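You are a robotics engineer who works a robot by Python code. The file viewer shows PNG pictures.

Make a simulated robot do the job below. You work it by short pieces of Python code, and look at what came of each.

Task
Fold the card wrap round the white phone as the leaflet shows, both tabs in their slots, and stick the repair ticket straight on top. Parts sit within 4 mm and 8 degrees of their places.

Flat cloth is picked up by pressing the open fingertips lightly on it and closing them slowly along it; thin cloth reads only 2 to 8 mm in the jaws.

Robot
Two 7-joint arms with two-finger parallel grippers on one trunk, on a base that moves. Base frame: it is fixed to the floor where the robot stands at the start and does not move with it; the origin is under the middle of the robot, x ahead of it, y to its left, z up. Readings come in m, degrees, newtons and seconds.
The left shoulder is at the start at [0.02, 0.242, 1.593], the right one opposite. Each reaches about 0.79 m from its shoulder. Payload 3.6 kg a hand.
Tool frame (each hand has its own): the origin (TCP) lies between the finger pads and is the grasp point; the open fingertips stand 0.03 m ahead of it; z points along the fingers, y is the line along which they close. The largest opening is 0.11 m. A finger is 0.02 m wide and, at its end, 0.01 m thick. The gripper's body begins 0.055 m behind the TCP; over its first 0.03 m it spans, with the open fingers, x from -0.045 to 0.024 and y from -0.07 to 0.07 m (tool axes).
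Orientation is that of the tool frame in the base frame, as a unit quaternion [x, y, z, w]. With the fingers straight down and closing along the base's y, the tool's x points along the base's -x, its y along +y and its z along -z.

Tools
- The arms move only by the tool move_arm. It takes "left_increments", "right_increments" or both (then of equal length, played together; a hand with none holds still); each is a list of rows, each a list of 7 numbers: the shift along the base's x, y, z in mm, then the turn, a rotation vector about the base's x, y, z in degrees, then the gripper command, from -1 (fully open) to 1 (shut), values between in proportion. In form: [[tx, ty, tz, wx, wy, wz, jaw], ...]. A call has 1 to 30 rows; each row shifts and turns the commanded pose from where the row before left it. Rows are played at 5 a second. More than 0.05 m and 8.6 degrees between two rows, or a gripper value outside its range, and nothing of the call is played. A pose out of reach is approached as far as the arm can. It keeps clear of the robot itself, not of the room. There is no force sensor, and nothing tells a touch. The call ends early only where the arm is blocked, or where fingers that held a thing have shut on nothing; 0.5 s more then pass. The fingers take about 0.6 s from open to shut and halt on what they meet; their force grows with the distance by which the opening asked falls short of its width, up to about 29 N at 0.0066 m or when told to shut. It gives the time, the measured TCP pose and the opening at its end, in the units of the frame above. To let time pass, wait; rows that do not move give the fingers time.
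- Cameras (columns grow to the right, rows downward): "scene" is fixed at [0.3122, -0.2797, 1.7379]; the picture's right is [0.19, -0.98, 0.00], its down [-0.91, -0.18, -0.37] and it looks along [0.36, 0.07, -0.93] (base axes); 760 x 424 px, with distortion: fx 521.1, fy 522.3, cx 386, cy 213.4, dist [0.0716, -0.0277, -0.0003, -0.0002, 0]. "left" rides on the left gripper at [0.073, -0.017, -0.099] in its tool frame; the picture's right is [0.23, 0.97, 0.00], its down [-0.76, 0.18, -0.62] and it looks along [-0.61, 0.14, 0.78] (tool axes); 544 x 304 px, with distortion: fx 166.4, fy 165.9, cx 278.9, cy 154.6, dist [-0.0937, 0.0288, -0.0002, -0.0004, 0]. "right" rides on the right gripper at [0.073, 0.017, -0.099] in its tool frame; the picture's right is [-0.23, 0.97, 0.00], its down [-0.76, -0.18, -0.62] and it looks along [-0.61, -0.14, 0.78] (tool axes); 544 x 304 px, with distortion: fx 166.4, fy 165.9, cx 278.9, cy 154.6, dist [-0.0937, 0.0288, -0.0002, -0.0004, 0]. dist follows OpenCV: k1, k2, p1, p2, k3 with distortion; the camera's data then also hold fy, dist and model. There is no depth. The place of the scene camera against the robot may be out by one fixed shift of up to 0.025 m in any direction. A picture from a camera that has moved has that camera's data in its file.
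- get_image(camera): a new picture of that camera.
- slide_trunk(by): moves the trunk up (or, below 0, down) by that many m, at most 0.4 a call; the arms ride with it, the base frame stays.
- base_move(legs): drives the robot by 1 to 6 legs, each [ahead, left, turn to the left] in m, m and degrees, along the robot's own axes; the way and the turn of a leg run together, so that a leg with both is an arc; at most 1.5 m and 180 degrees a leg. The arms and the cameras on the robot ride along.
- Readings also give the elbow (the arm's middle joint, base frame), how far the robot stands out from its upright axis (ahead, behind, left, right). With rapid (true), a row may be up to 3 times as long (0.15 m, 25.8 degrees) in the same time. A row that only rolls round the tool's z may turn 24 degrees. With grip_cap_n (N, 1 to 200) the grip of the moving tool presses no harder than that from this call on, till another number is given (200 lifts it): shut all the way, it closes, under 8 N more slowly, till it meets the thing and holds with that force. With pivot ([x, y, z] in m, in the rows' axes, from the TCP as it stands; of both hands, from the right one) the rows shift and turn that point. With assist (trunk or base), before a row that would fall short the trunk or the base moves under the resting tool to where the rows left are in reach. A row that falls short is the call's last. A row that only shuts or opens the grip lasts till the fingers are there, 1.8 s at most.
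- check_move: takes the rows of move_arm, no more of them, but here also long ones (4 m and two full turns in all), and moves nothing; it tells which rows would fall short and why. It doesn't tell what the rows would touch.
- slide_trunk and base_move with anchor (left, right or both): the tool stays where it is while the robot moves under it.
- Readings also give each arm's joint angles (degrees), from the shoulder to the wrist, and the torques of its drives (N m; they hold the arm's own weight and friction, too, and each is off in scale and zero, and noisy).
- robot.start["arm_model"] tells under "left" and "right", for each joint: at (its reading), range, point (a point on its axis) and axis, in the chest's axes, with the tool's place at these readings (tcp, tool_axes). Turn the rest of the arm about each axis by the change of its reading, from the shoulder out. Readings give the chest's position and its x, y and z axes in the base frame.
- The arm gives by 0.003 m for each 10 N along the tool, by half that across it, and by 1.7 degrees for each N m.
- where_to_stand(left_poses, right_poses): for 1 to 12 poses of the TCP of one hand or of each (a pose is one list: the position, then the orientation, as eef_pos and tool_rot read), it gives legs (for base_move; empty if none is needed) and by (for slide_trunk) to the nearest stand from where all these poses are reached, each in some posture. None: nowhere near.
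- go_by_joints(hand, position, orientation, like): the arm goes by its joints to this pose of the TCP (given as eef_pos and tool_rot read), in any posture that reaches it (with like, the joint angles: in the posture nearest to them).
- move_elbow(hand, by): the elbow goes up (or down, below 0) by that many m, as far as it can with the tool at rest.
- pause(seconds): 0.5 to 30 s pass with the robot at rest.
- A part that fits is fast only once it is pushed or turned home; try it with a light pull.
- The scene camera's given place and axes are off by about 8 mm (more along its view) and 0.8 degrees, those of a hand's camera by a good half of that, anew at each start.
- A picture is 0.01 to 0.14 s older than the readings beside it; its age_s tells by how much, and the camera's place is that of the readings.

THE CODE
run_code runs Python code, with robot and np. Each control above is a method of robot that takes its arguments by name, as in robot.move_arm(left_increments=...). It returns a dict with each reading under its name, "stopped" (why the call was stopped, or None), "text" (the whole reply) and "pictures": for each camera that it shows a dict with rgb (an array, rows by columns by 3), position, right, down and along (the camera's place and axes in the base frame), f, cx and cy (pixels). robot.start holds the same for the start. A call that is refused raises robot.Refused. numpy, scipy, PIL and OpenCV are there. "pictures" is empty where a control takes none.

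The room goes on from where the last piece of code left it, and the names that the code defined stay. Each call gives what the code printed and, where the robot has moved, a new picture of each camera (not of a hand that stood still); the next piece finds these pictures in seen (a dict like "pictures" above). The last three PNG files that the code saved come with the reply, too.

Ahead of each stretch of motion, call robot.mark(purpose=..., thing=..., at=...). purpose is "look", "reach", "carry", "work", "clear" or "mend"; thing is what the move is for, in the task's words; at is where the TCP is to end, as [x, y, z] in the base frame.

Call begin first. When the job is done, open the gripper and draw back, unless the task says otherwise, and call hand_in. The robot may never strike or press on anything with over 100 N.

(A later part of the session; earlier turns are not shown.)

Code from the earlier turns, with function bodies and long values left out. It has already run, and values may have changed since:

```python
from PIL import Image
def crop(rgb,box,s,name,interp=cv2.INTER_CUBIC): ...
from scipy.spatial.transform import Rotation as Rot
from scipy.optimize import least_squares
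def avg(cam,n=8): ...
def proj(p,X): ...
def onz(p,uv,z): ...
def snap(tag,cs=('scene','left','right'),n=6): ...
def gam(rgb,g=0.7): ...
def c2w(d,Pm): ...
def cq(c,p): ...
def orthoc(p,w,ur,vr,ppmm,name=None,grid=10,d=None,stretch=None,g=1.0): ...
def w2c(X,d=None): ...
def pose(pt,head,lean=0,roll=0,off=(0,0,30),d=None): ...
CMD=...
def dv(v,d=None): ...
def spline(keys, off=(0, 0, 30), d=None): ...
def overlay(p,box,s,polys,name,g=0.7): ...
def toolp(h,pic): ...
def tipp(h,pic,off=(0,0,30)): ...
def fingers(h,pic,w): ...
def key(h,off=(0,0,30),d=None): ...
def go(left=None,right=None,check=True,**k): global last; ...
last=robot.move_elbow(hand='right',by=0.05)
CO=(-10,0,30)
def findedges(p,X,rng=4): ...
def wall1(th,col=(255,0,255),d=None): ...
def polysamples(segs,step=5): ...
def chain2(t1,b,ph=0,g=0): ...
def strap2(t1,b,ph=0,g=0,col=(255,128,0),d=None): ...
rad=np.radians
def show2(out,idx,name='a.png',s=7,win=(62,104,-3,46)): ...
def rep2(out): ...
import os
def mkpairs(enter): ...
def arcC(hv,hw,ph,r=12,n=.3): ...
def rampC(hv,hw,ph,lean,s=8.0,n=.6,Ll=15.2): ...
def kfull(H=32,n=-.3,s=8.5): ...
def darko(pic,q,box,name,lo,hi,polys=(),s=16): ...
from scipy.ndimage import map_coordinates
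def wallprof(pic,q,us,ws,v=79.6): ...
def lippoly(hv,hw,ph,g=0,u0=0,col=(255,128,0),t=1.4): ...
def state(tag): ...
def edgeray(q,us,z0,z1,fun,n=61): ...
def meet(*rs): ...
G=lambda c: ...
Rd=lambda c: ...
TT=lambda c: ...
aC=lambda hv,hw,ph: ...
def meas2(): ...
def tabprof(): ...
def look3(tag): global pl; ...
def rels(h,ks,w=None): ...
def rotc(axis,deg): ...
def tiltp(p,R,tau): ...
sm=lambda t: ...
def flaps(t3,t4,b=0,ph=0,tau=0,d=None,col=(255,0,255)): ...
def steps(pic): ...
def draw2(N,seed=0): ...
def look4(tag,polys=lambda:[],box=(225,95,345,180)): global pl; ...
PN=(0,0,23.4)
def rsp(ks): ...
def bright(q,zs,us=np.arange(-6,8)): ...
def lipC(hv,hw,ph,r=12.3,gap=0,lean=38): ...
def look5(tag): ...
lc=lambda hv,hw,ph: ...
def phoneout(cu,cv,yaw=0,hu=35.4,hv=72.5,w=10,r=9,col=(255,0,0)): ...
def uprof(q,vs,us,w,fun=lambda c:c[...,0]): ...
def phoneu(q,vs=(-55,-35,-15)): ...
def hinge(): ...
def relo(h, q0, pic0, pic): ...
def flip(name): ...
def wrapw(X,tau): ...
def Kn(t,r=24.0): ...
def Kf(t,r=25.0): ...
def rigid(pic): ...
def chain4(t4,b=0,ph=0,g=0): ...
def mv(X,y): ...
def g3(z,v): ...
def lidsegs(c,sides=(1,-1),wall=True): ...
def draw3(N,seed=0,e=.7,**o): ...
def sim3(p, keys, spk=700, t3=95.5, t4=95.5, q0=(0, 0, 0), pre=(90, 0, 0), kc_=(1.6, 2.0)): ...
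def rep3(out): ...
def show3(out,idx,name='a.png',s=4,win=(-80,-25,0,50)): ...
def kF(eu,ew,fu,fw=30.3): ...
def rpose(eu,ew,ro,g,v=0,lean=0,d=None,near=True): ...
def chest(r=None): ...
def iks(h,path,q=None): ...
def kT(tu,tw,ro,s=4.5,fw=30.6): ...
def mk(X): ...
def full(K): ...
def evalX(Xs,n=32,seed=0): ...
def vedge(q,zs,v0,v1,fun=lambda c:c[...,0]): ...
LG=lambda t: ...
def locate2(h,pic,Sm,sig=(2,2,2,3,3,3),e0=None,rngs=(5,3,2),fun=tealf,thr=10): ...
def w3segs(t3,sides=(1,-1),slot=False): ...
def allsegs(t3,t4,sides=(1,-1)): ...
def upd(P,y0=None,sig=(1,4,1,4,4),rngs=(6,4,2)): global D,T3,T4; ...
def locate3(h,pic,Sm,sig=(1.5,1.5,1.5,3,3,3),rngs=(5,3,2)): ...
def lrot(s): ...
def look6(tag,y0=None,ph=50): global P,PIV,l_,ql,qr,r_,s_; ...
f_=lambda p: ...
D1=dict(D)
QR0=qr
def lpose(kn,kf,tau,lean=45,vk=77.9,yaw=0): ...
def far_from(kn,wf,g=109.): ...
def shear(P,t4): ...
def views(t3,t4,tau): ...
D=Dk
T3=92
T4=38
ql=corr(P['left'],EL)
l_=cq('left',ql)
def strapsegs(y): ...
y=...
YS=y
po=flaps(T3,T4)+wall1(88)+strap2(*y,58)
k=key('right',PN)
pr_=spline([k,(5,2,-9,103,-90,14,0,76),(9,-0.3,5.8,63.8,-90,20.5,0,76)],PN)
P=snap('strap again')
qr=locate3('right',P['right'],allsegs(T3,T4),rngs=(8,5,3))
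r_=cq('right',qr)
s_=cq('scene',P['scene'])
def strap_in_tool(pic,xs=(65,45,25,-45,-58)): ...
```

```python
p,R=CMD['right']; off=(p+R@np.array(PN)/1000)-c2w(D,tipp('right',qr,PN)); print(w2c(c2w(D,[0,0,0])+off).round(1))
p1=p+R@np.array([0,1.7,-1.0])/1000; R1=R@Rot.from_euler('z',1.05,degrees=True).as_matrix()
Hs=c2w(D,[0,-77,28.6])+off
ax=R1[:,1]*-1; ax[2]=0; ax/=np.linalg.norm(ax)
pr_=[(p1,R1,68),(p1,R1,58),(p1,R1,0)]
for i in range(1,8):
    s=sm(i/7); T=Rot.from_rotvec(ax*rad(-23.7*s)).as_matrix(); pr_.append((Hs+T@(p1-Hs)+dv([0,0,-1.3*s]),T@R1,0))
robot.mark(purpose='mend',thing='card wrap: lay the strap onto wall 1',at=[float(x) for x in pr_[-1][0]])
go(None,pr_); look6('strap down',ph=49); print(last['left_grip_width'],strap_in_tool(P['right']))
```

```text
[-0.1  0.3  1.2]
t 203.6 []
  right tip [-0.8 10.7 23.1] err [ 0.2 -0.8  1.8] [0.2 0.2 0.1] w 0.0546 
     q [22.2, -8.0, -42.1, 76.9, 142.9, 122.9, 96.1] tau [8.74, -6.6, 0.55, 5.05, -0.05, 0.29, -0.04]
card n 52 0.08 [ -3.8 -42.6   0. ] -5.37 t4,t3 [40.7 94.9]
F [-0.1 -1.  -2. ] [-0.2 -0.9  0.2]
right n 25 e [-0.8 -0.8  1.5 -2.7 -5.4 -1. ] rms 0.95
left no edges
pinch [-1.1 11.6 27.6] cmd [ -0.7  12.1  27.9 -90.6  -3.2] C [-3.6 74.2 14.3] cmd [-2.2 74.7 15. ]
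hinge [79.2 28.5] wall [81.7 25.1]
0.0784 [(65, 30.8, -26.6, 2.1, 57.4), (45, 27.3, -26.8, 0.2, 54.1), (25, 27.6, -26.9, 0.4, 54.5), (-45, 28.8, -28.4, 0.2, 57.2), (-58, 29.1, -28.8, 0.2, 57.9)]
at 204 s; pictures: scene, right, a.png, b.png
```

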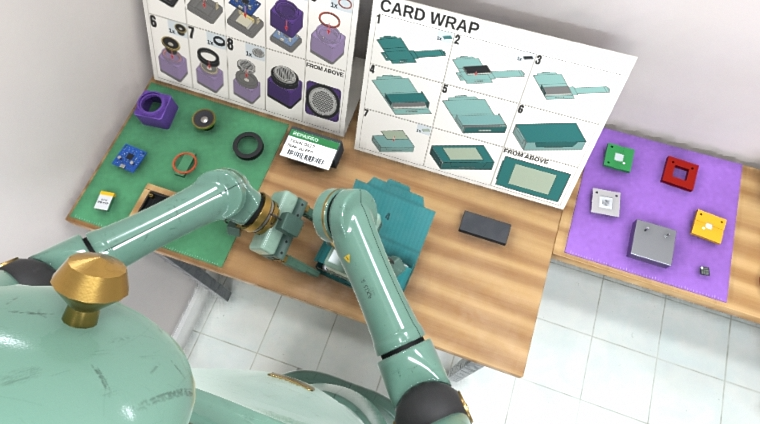

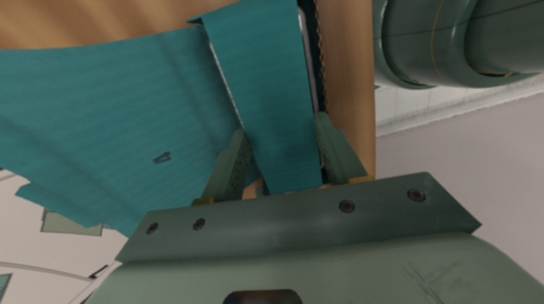

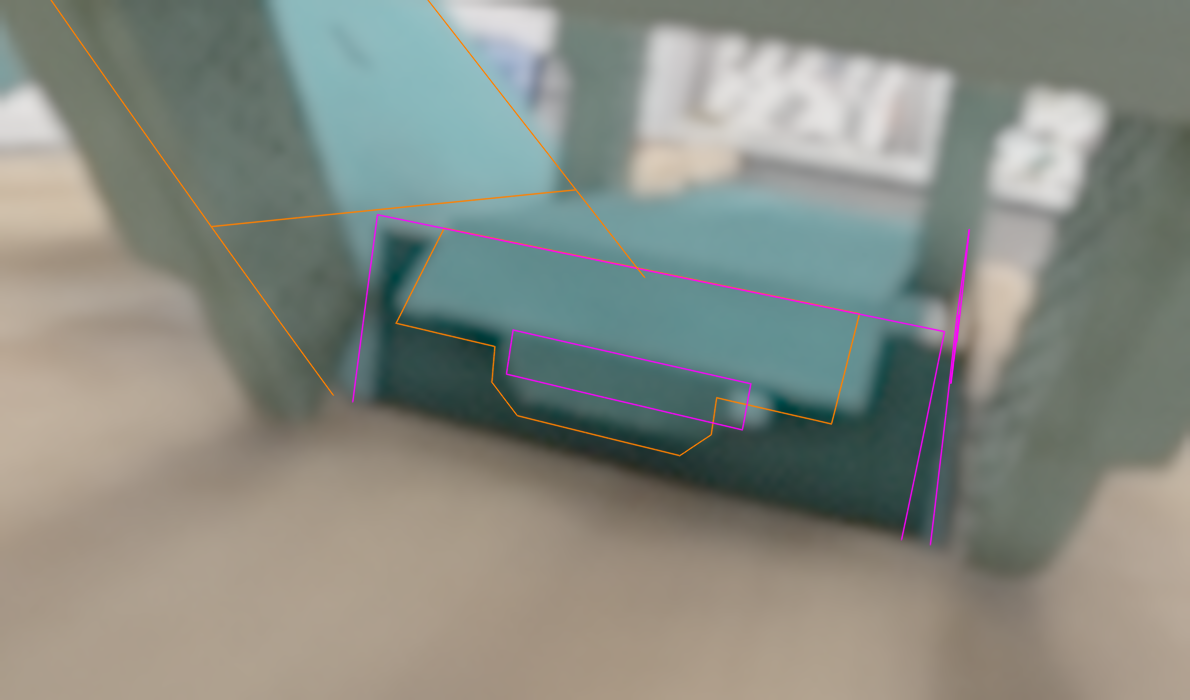

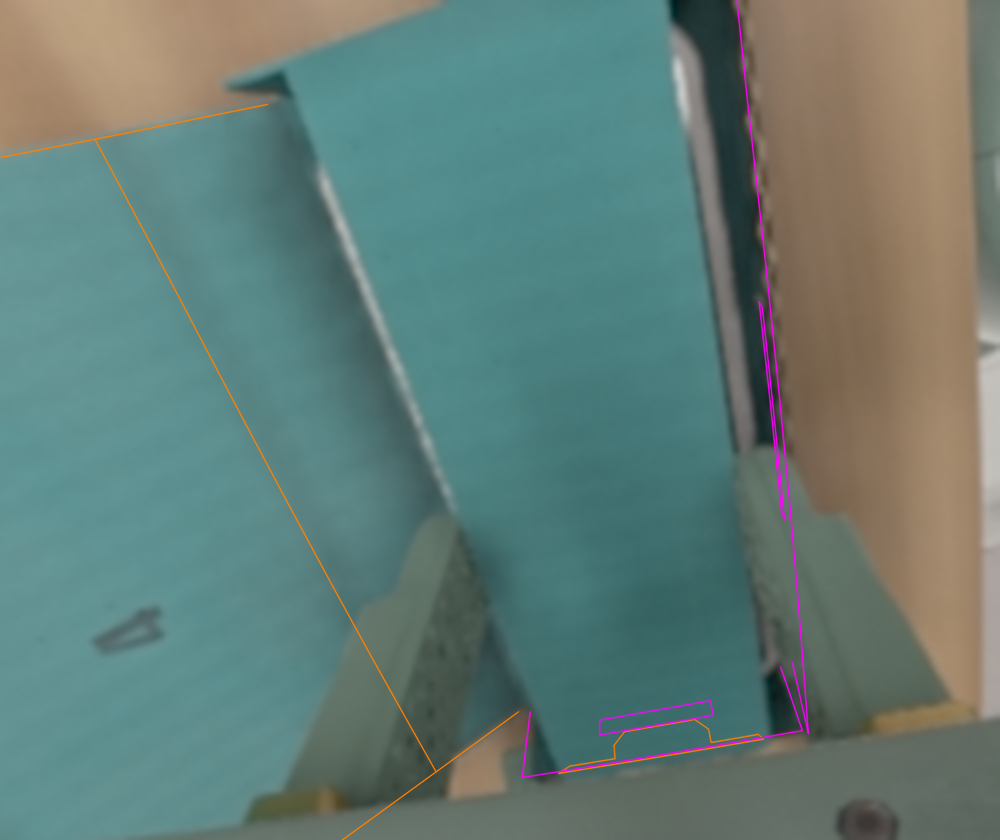

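```python
def phone2(q,vs=(-55,-35,-15,0)):
    for v0 in vs:
        out=[]
        for sgn in (1,-1):
            us=sgn*np.arange(30,38.5,.1); f_=uprof(q,np.arange(v0-4,v0+5),us,8.5); k=f_.argmax(); g=np.gradient(f_); j=k+g[k:].argmin(); out.append(float(us[j].round(1)))
        st=[]
        for sgn in (1,-1):
            us=sgn*np.arange(24,31,.1); f_=uprof(q,np.arange(v0-4,v0+5),us,28.5,lambda c:c[...,1]-c[...,0]); st.append(float(us[np.gradient(f_).argmin()].round(1)))
        print(v0,'phone',out,'strap',st)
phone2(r_); 
Dk=dict(D); D=D1; print('before'); phone2(cq('right',QR0)); i1=np.hstack([orthoc(cq('right',QR0),8.5,(-44,-20),(50,82),16,grid=5,g=.7)[0],orthoc(cq('right',QR0),8.5,(-44,-20),(-82,-50),16,grid=5,g=.7)[0]]); D=Dk
i2=np.hstack([orthoc(r_,8.5,(-44,-20),(50,82),16,grid=5,g=.7)[0],orthoc(r_,8.5,(-44,-20),(-82,-50),16,grid=5,g=.7)[0]])
sp=cq('scene',LG('popped')['P']['scene'])
i3=np.hstack([orthoc(sp,8.5,(-44,-20),(50,82),16,grid=5,g=.7)[0],orthoc(sp,8.5,(-44,-20),(-82,-50),16,grid=5,g=.7)[0]])
Image.fromarray(np.vstack([i1,i2,i3])).save('a.png')
```

```text
-55 phone [34.5, -35.4] strap [25.5, -29.0]
-35 phone [34.4, -35.9] strap [25.5, -29.3]
-15 phone [34.4, -36.4] strap [25.6, -29.3]
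0 phone [34.3, -36.5] strap [25.9, -29.2]
before
-55 phone [34.3, -36.7] strap [27.0, -28.3]
-35 phone [34.4, -36.8] strap [27.0, -28.7]
-15 phone [34.5, -36.8] strap [27.2, -28.7]
0 phone [34.5, -36.8] strap [26.9, -28.6]
at 204 s; pictures: a.png
```

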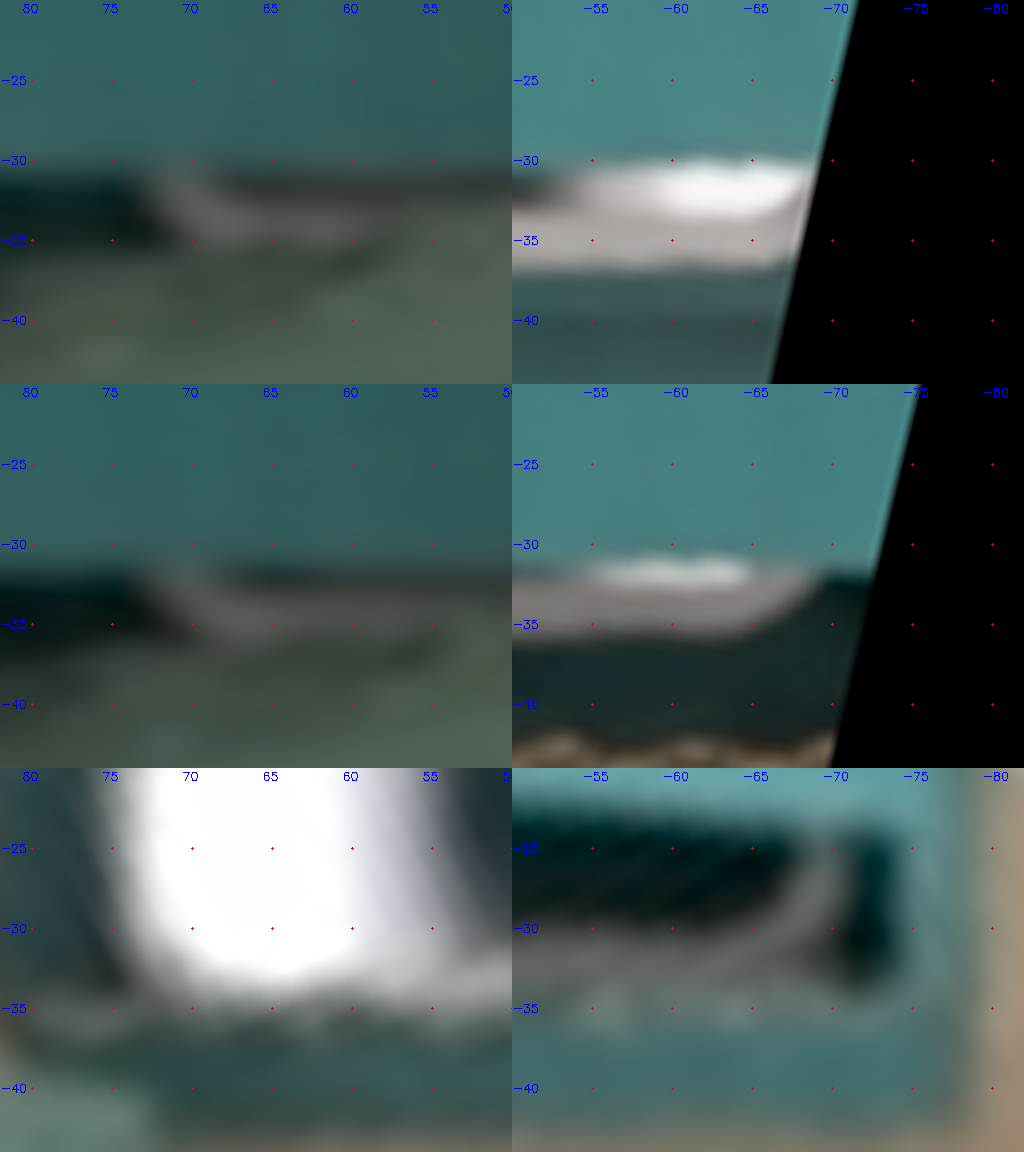

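```python
print('now',w2c(onz(r_,np.array([130+228/4-.5,82/4-.5]),D['z']/1000+.0288)).round(1))
k=key('left',CO); print(np.round(k,1))
pa=spline([k,(3,k[1]-1,k[2]+3.5,k[3],k[4],45,0,0),(5,k[1]-1,k[2]+10,k[3]+2,k[4]-1,43,0,0),(8,-1,96,22,90,38,0,0),(12,-1,94.5,22.5,90,36,0,0)],CO)
pa=[(p,R,w) for (p,R,_),w in zip(pa,[84,91,98,102,102,96,86,74,64,52,40,40])]
pr_=rsp([(2,0.3,-1.8,0)])
robot.mark(purpose='mend',thing="lip of the strap",at=[float(x) for x in pa[-1][0]])
go(pa,pr_); Lfree=last; look6('lip3',[0,0,0,T4,55],ph=49)
crop(gam(P['scene']['rgb'],.7),(295,225,350,290),14,'c.png')
```

```text
now [[ 34.6 -76.5  28.8]]
[ 0.  -2.2 74.7 15.  95.3 45.  -0.1 77. ]
t 206.3 []
  left tip [ -0.9 103.9  16.5] err [-0.1  1.5 -0.3] [-0.4 -0.1  0.2] w 0.04 
     q [23.4, 30.1, -46.9, 85.2, 90.9, -74.7, -48.7] tau [10.23, 2.18, 3.79, 5.11, 0.45, 0.36, 0.01]
  right tip [-1.6 12.4 22.8] err [-0.6  0.3  3.3] [ 0.2  0.4 -0.1] w 0.0546 
     q [22.9, -7.3, -43.6, 76.5, 144.7, 122.1, 97.9] tau [6.85, -3.47, 0.52, 3.69, -0.2, 0.13, -0.02]
card n 64 0.09 [ -3.8 -42.6   0. ] -5.48 t4,t3 [41.1 54.9]
F [0. 0. 0.] [ 0.6 -1.7 -5.5]
right n 28 e [-1.3 -1.   1.4  1.7 -6.1 -0.1] rms 0.35
left n 16 e [ 1.5 -0.4 -0.5 -1.1 -1.5  0.1] rms 0.53
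pinch [-0.5 12.3 27. ] cmd [ -0.8  12.5  26.1 -90.5  -3.2] C [-0.7 96.2 21.7] cmd [-1.2 94.5 22.5]
hinge [81.5 27.8] wall [83.3 23.8]
at 206 s; pictures: scene, left, a.png, b.png, c.png
```

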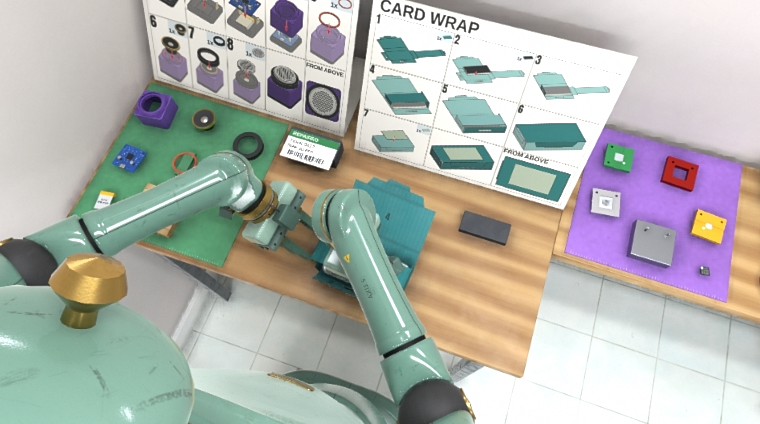

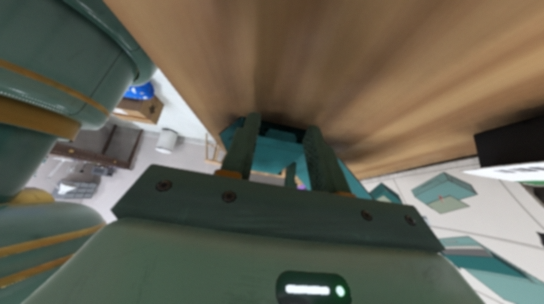

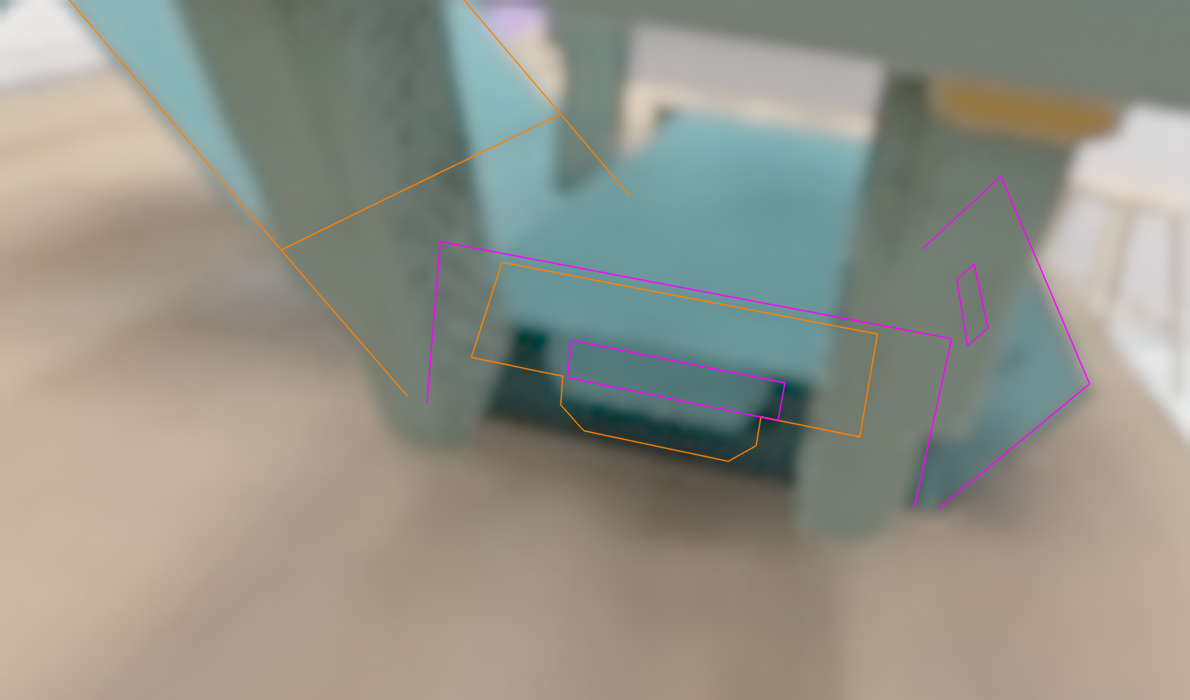

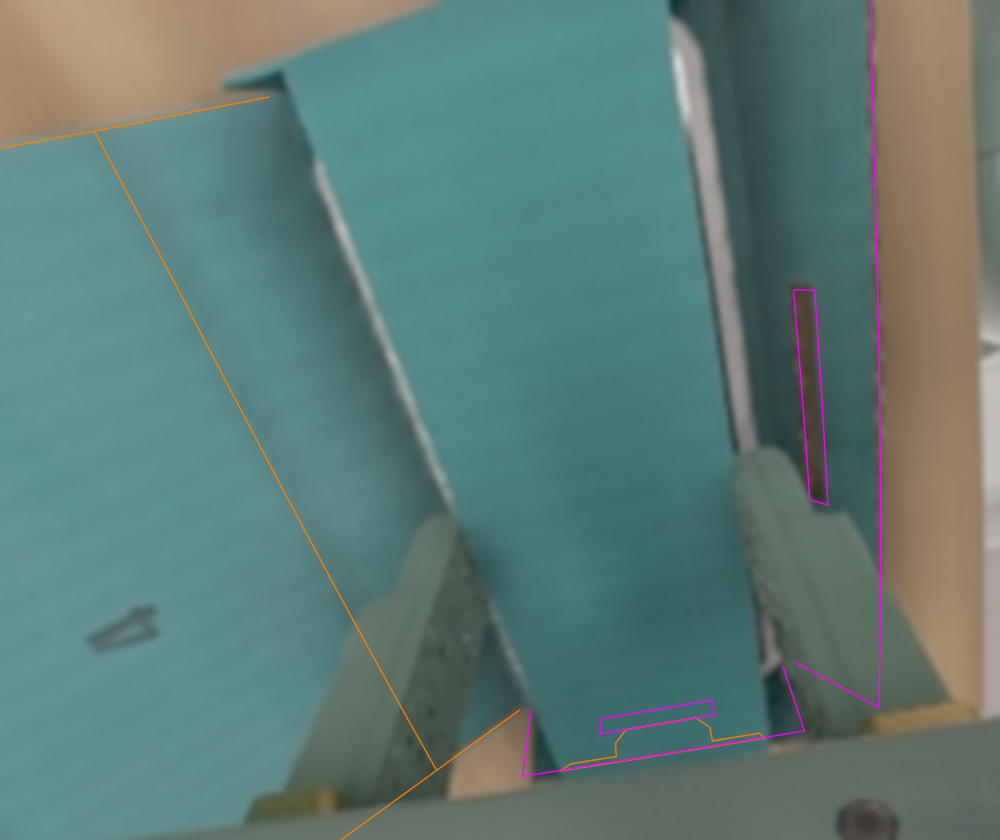

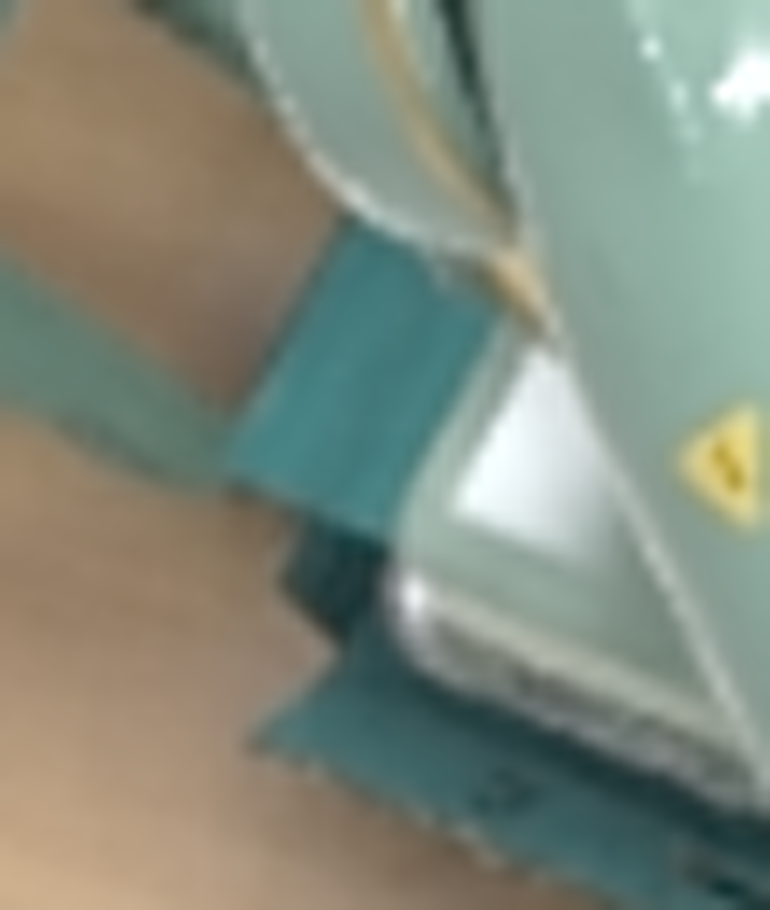

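```python
print('lip end',meet(edgeray(l_,np.arange(-19,-16),95+15j,95+25j,G),edgeray(s_,np.arange(-12,5),90+20j,101+20j,TT))[0])
k0=key('left',CO); U0=-0.9
ks=[k0,(1,U0,95,25.5,90,35,0,40),(3,U0,92.6,26.3,90,34,0,40),(5,U0,*lc(80.3,27.0,33),90,34,0,40),(7,U0,*lc(80.3,27.6,46),90,35,0,40),(9,U0,*lc(80.0,28.3,57),90,36,0,40),(12,U0,*lc(79.3,31.8,64),90,38,0,40)]
print(np.round(ks,1)); pa=spline(ks,CO)
pr_=rsp([(5,0,0,0),(7,0,.5,.2),(9,0,1.3,.4),(12,-.3,4.3,1.2)])
robot.mark(purpose='mend',thing="strap's tab into its slot",at=[float(x) for x in pa[-1][0]])
go(pa,pr_); look6('swing3a',ph=65)
zs=80+1j*np.arange(2,22,1.); print(zs.imag); print(bright(l_,zs)); print(bright(l_,zs,np.arange(-19,-17)))
pl=avg('left',10); crop(np.vstack([f_(LG('reswing1')['P']['left']),f_(pl)]) if False else np.vstack([gam(p_['rgb'][::-1,::-1],.35)[304-165:304-105,544-320:544-240] for p_ in(LG('reswing1')['P']['left'],pl)]),(0,0,80,120),9,'c.png'); os.remove('b.png')
```

```text
lip end [98.3 23.9]
[[ 0.  -1.2 94.5 22.5 90.1 36.   0.  40. ]
 [ 1.  -0.9 95.  25.5 90.  35.   0.  40. ]
 [ 3.  -0.9 92.6 26.3 90.  34.   0.  40. ]
 [ 5.  -0.9 91.4 21.4 90.  34.   0.  40. ]
 [ 7.  -0.9 89.7 19.7 90.  35.   0.  40. ]
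 [ 9.  -0.9 87.7 18.9 90.  36.   0.  40. ]
 [12.  -0.9 85.7 21.6 90.  38.   0.  40. ]]
t 209.1 []
  left tip [-0.8 95.9 15.6] err [-0.1  2.3  0.2] [ 0.  -0.2  0.1] w 0.04 
     q [23.2, 29.2, -46.9, 84.3, 91.7, -74.0, -50.2] tau [9.83, 2.44, 3.91, 5.4, 0.53, 0.46, 0.02]
  right tip [-3.1 12.1 25.2] err [-2.2  0.1  1.5] [0.2 0.1 0. ] w 0.0546 
     q [21.9, -6.6, -43.0, 78.8, 145.1, 121.9, 97.5] tau [10.74, -5.49, 0.82, 5.79, -0.22, 0.13, -0.07]
card n 65 0.12 [ -4.3 -43.    0. ] -5.23 t4,t3 [41.3 53.9]
F [ 0.1 -0.3  0.4] [ 0.7 -1.4  2.8]
right n 28 e [-2.9 -1.5  2.3  6.  -5.6 -0. ] rms 0.75
left n 16 e [ 0.2  1.1  0.7 -2.7 -3.5  0.4] rms 0.69
pinch [-0.3 11.8 29.5] cmd [ -0.3  12.6  30.4 -90.8  -2. ] C [-0.  87.1 20.3] cmd [-0.  86.1 21.6]
hinge [85.  29.2] wall [87.8 22.8]
[ 2.  3.  4.  5.  6.  7.  8.  9. 10. 11. 12. 13. 14. 15. 16. 17. 18. 19. 20. 21.]
[ 7.  7.  8.  8.  8.  8. 10. 12. 12. 10.  9.  8.  8.  7.  7. 10. 22. 38. 49. 53.]
[ 7.  7.  8. 10. 11. 12. 13. 13. 12. 11. 10. 10. 10.  9.  9.  9.  9. 10. 14. 23.]
at 209 s; pictures: scene, left, a.png, c.png
```

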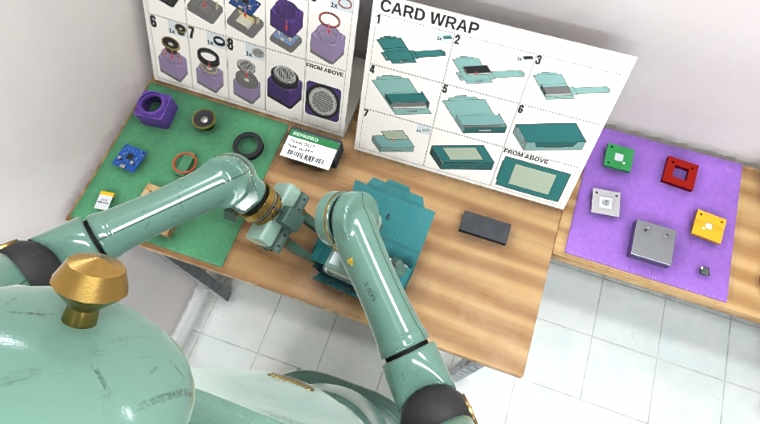

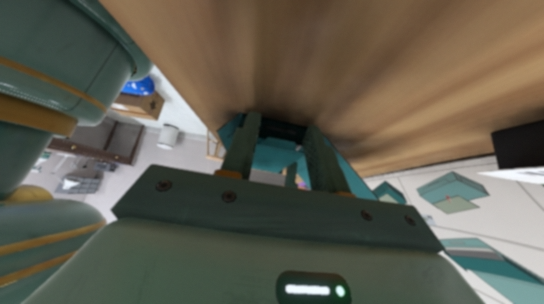

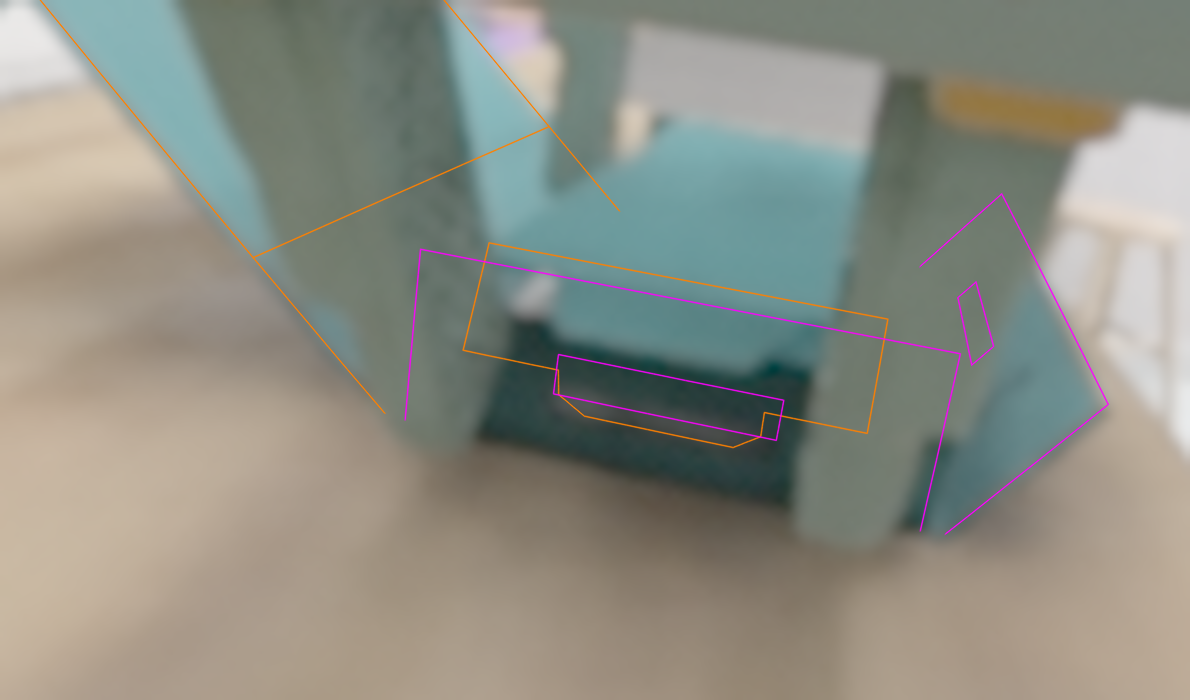

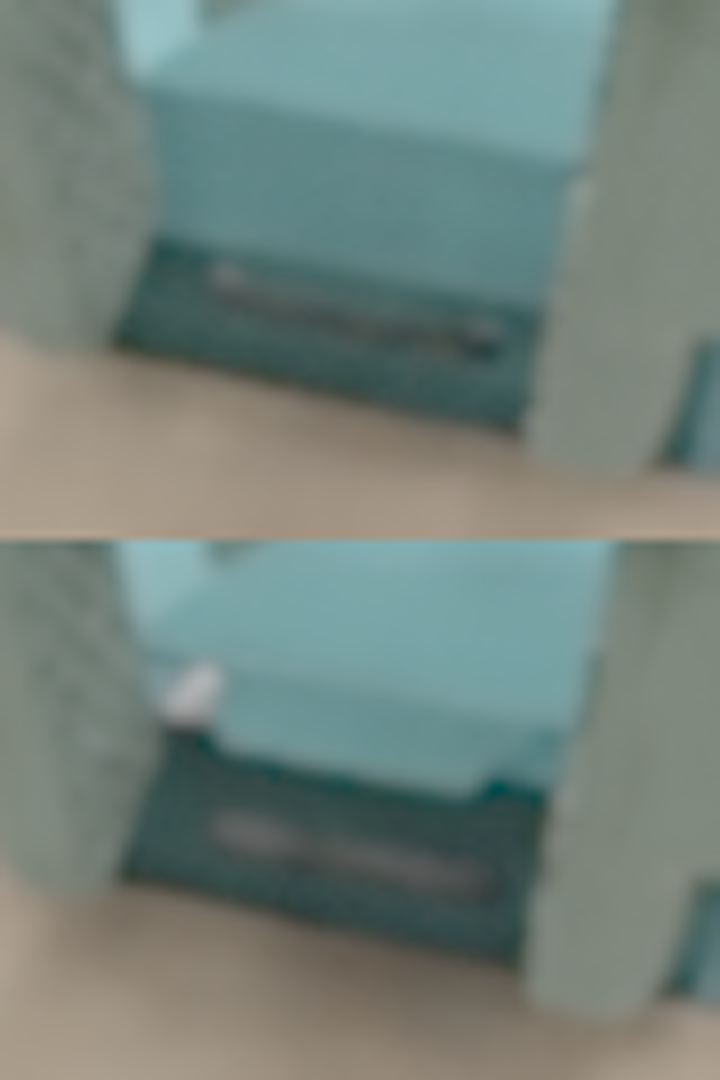

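```python
k=key('left',CO)
pa=spline([k,(2,-.3,91.5,18.5,90,39,0,0),(4,-.6,92,16.5,90,42,0,0),(8,-.6,79,14.8,90,45,0,0)],CO)
pa=[(p,R,w) for (p,R,_),w in zip(pa,[40,50,70,84,84,84,84,84])]
robot.mark(purpose='mend',thing='card wrap: wall 1',at=[float(x) for x in pa[-1][0]])
go(pa); look6('w1 again',ph=0)
po=lippoly(80.5,30.5,0,50)+wall1(64)+flaps(T3,T4)
overlay(l_,(215,90,355,190),9,po,'a.png',.4); flip('a.png'); overlay(s_,(295,225,350,290),14,po+fingers('left',ql,84),'c.png',.7); os.remove('b.png')
```

```text
t 211.2 []
  left tip [-1.5 86.2 10.1] err [-1.   0.2  2.3] [-0.2 -0.1  0.2] w 0.084 
     q [21.3, 27.1, -43.9, 78.5, 99.1, -71.8, -61.0] tau [9.25, 2.8, 3.31, 5.48, 0.45, 0.42, 0.06]
card n 62 0.1 [ -4.1 -43.4   0. ] -5.18 t4,t3 [41.2 54.2]
F [-0.1 -1.  -0.8] [ 0.5 -1.1  1.9]
right n 28 e [-3.1 -1.6  2.3  5.  -6.6  1.5] rms 0.69
left no edges
pinch [-0.3 11.7 29.1] cmd [ -0.4  13.   30.4 -90.8  -2. ] C [-0.9 78.1 15.1] cmd [-0.7 79.4 14.8]
hinge [85.4 28.2] wall [66.4 43.1]
at 211 s; pictures: scene, left, a.png, c.png
```

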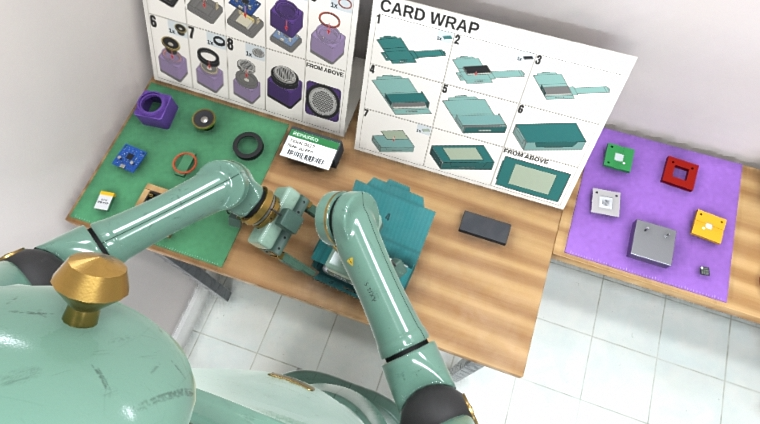

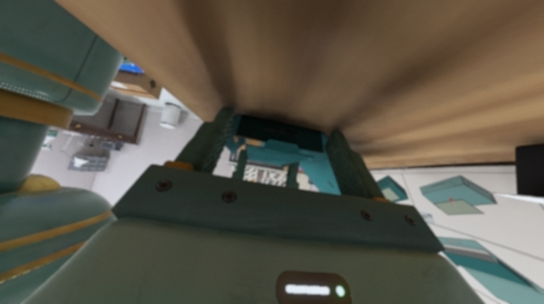

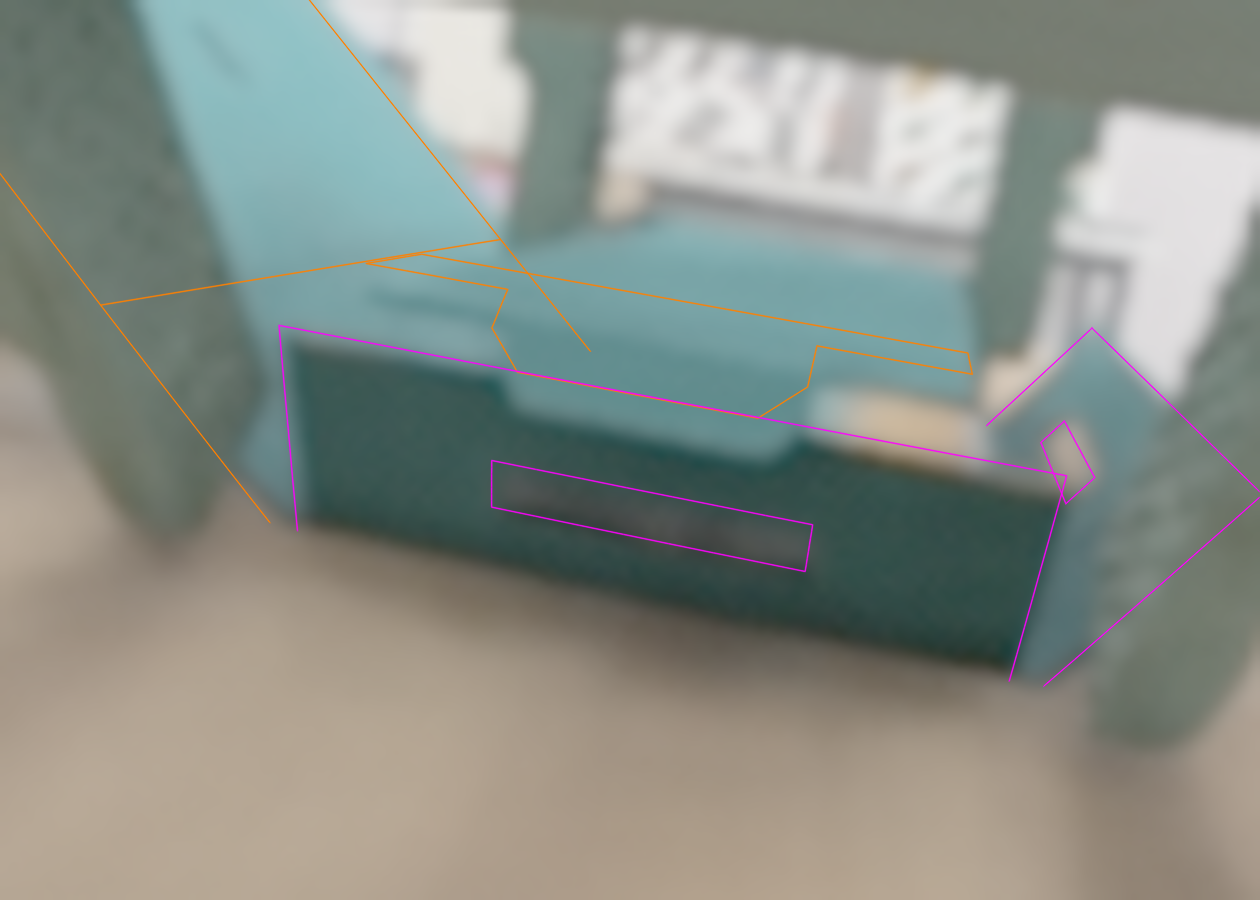

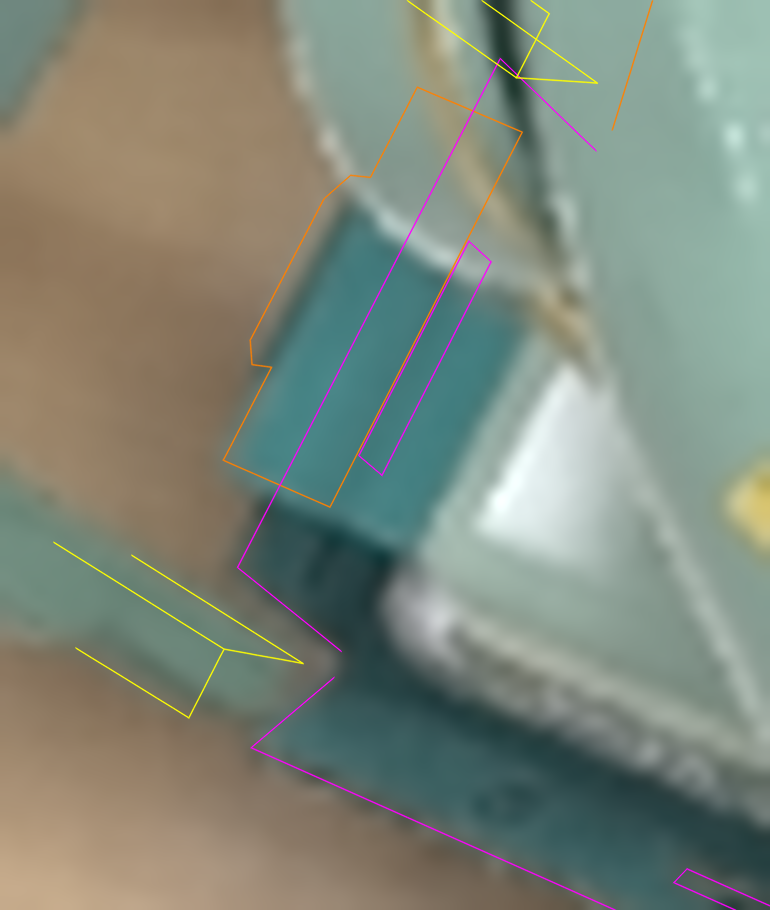

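```python
k=key('left',CO); Lg=pose([-1.2,80,15.0],90,47,0,CO); H1=c2w(D,[0,78.2+1.0,-.7-.2]); DR=14
def lrot(s):
    T=rotc([1,0,0],27*s); return (H1+dv([0,(DR+1.6)*s,0])+T@(Lg[0]-H1),T@Lg[1],0)
pa=[Lg+(82,)]+[lrot(0)]*2+[lrot(sm(i/8)) for i in range(1,9)]
pr_=rsp([(3,0,-.3,0)]+[(3+i,DR*sm(i/8),-.3,0) for i in range(1,9)]+[(14,DR,-4.8,-1.2)])
robot.mark(purpose='mend',thing='card wrap: stand wall 1 up under the strap',at=[float(x) for x in pa[-1][0]])
go(pa,pr_); look6('stood3',[0,DR,0,T4,T3],ph=12)
```

```text
t 214.3 []
  left tip [-2.4 98.9 11.9] err [-1.4  1.3  1.6] [-0.3 -0.2  0.6] w 0.0749 
     q [27.5, 27.0, -54.2, 90.1, 75.5, -84.7, -26.7] tau [8.55, 0.89, 3.06, 4.73, 0.37, 0.07, -0.02]
  right tip [-1.9 26.5 23.2] err [-1.3 -0.4  4.2] [0.5 0.1 0.4] w 0.0546 
     q [23.9, -8.8, -44.7, 74.3, 146.0, 120.5, 99.8] tau [7.4, -4.57, 0.38, 3.15, -0.24, -0.06, -0.04]
card n 62 0.08 [ -3.1 -27.8   0. ] -5.12 t4,t3 [41.2 53.8]
F [-0.9 -0.  -2.4] [ 1.6 -0.6 -7.3]
right n 29 e [-1.7 -0.8  0.7  1.7 -4.8 -1.1] rms 0.47
left n 4 e [ 0.2 -0.3  0.4 -0.8 -0.7 -1.7] rms 0.08
pinch [-0.7 10.9 27.7] cmd [ -0.1  11.4  25.6 -90.9  -3.2] C [-0.4 72.9 12.8] cmd [-0.8 72.7 13.6]
hinge [81.6 27.7] wall [78.3 26. ]
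at 214 s; pictures: scene, right, left, a.png, b.png
```

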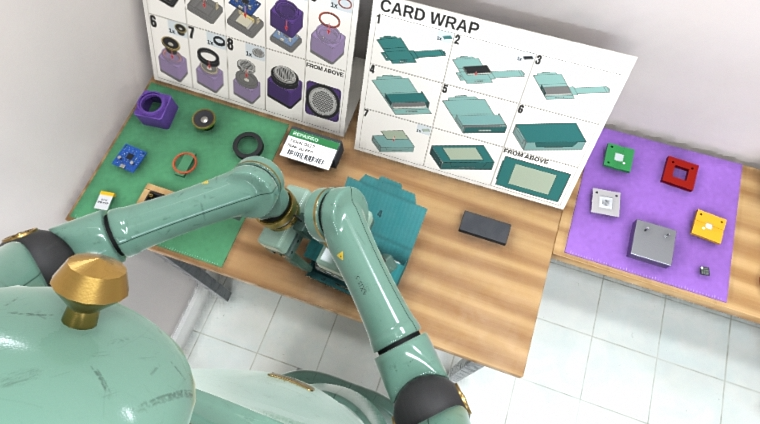

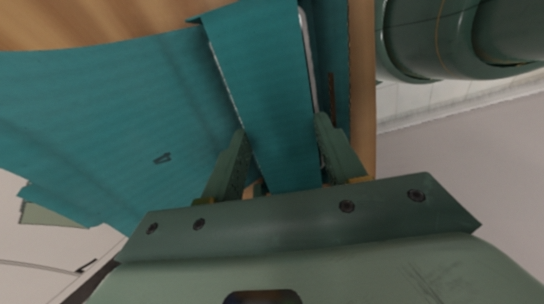

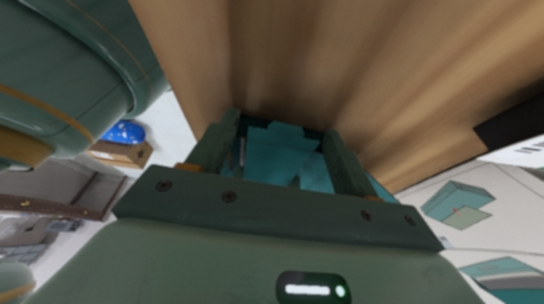

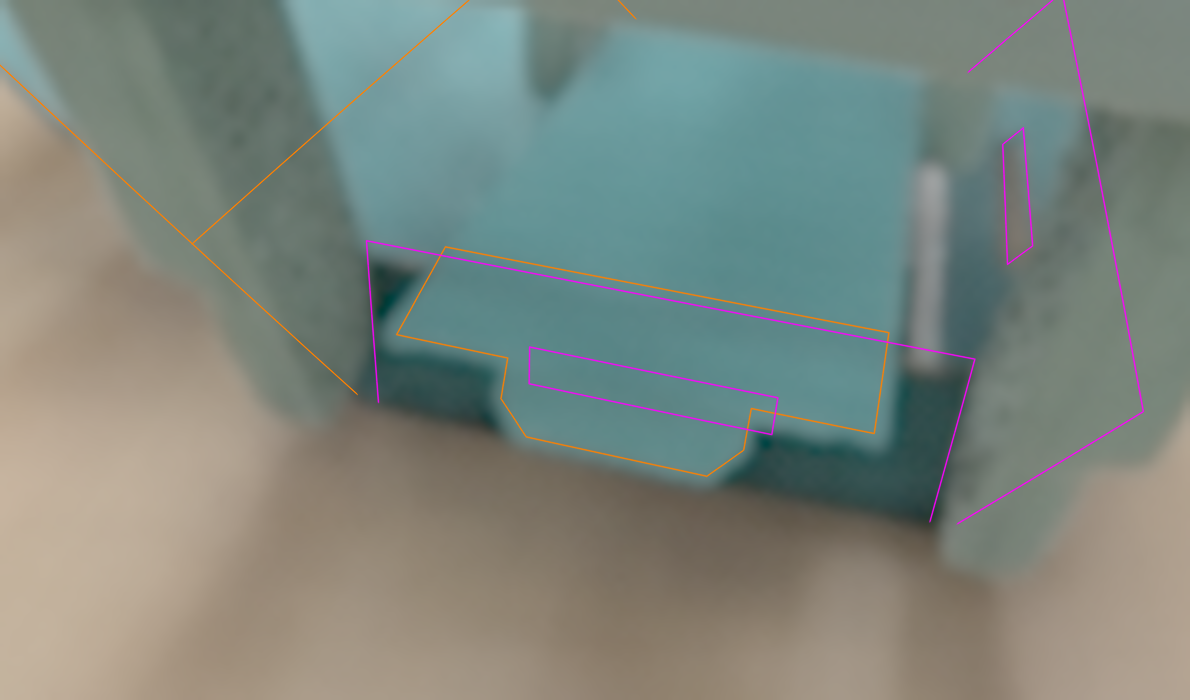

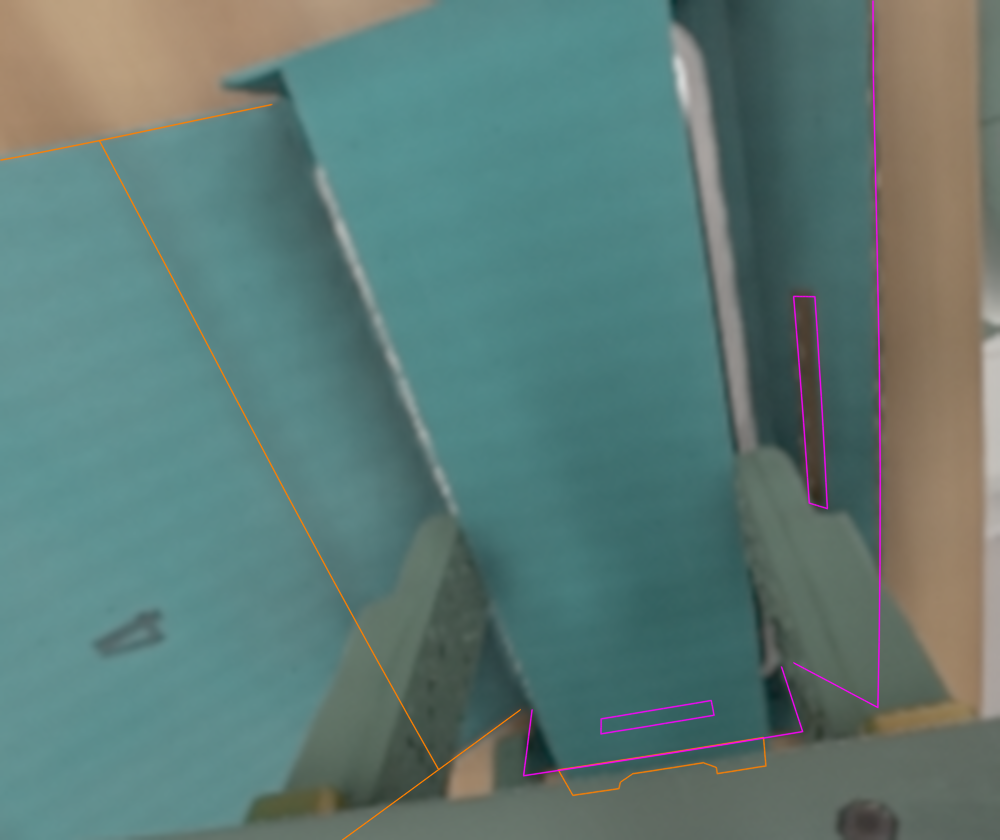

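```python
k0=key('left',CO); U0=-.8
pa=spline([k0,(1,*k0[1:]),(3,U0,74.5,14.5,90,20,0,0),(8,U0,91,32.5,90,30,0,0),(11,U0,91.8,30.5,90,30,0,0)],CO)
pa=[(p,R,w) for (p,R,_),w in zip(pa,[0]+[80]*5+[72,64,62,50,40])]
pr_=rsp([(1,0,-.7,-.9)])
robot.mark(purpose='mend',thing="lip of the strap",at=[float(x) for x in pa[-1][0]])
go(pa,pr_); Lfree=last; look6('swing30',ph=12)
print('lip end',meet(edgeray(l_,np.arange(-19,-16),95+18j,95+28j,G),edgeray(s_,np.arange(-19,-15),90+23j,101+23j,TT))[0],meet(edgeray(l_,np.arange(-19,-16),95+18j,95+28j,G),edgeray(s_,np.arange(-12,0),90+23j,101+23j,TT))[0])
po=lippoly(79.6,25.6,12,58)+wall1(90)+fingers('left',ql,40)
overlay(l_,(225,100,335,175),11,po,'a.png',.4); flip('a.png'); overlay(s_,(285,220,340,285),14,po,'c.png',.7); os.remove('b.png')
```

```text
t 217.7 []
  left tip [ -2.5 100.8  25.9] err [-1.9  0.4  0.4] [-0.2 -0.3  0.3] w 0.04 
     q [24.8, 32.0, -48.9, 90.4, 86.0, -78.5, -39.4] tau [9.62, 2.22, 4.19, 5.2, 0.32, 0.42, 0.01]
  right tip [-2.2 13.  22.8] err [-1.9  1.8  4.5] [0.6 0.3 0.4] w 0.0546 
     q [25.4, -8.4, -46.8, 73.3, 147.6, 120.8, 101.2] tau [9.46, -3.37, 1.39, 3.39, -0.8, -0.35, 0.02]
card n 65 0.1 [ -3.8 -27.7   0. ] -5.09 t4,t3 [38.  43.7]
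F [0. 0. 0.] [ 3.5 -2.6 -5. ]
right n 30 e [-1.7 -0.3  0.9 -0.5 -3.9 -1.9] rms 0.38
left n 24 e [ 1.8 -1.6 -0.5 -1.1 -0.4 -0.9] rms 0.5
pinch [-0.3 12.9 27.1] cmd [  0.7  11.3  24.9 -90.9  -4.1] C [-0.3 92.9 29.5] cmd [ 0.  91.7 30.5]
hinge [81.6 27.9] wall [67.6 37.2]
lip end [97.5 25.1] [98.7 25.8]
at 218 s; pictures: scene, left, a.png, c.png
```

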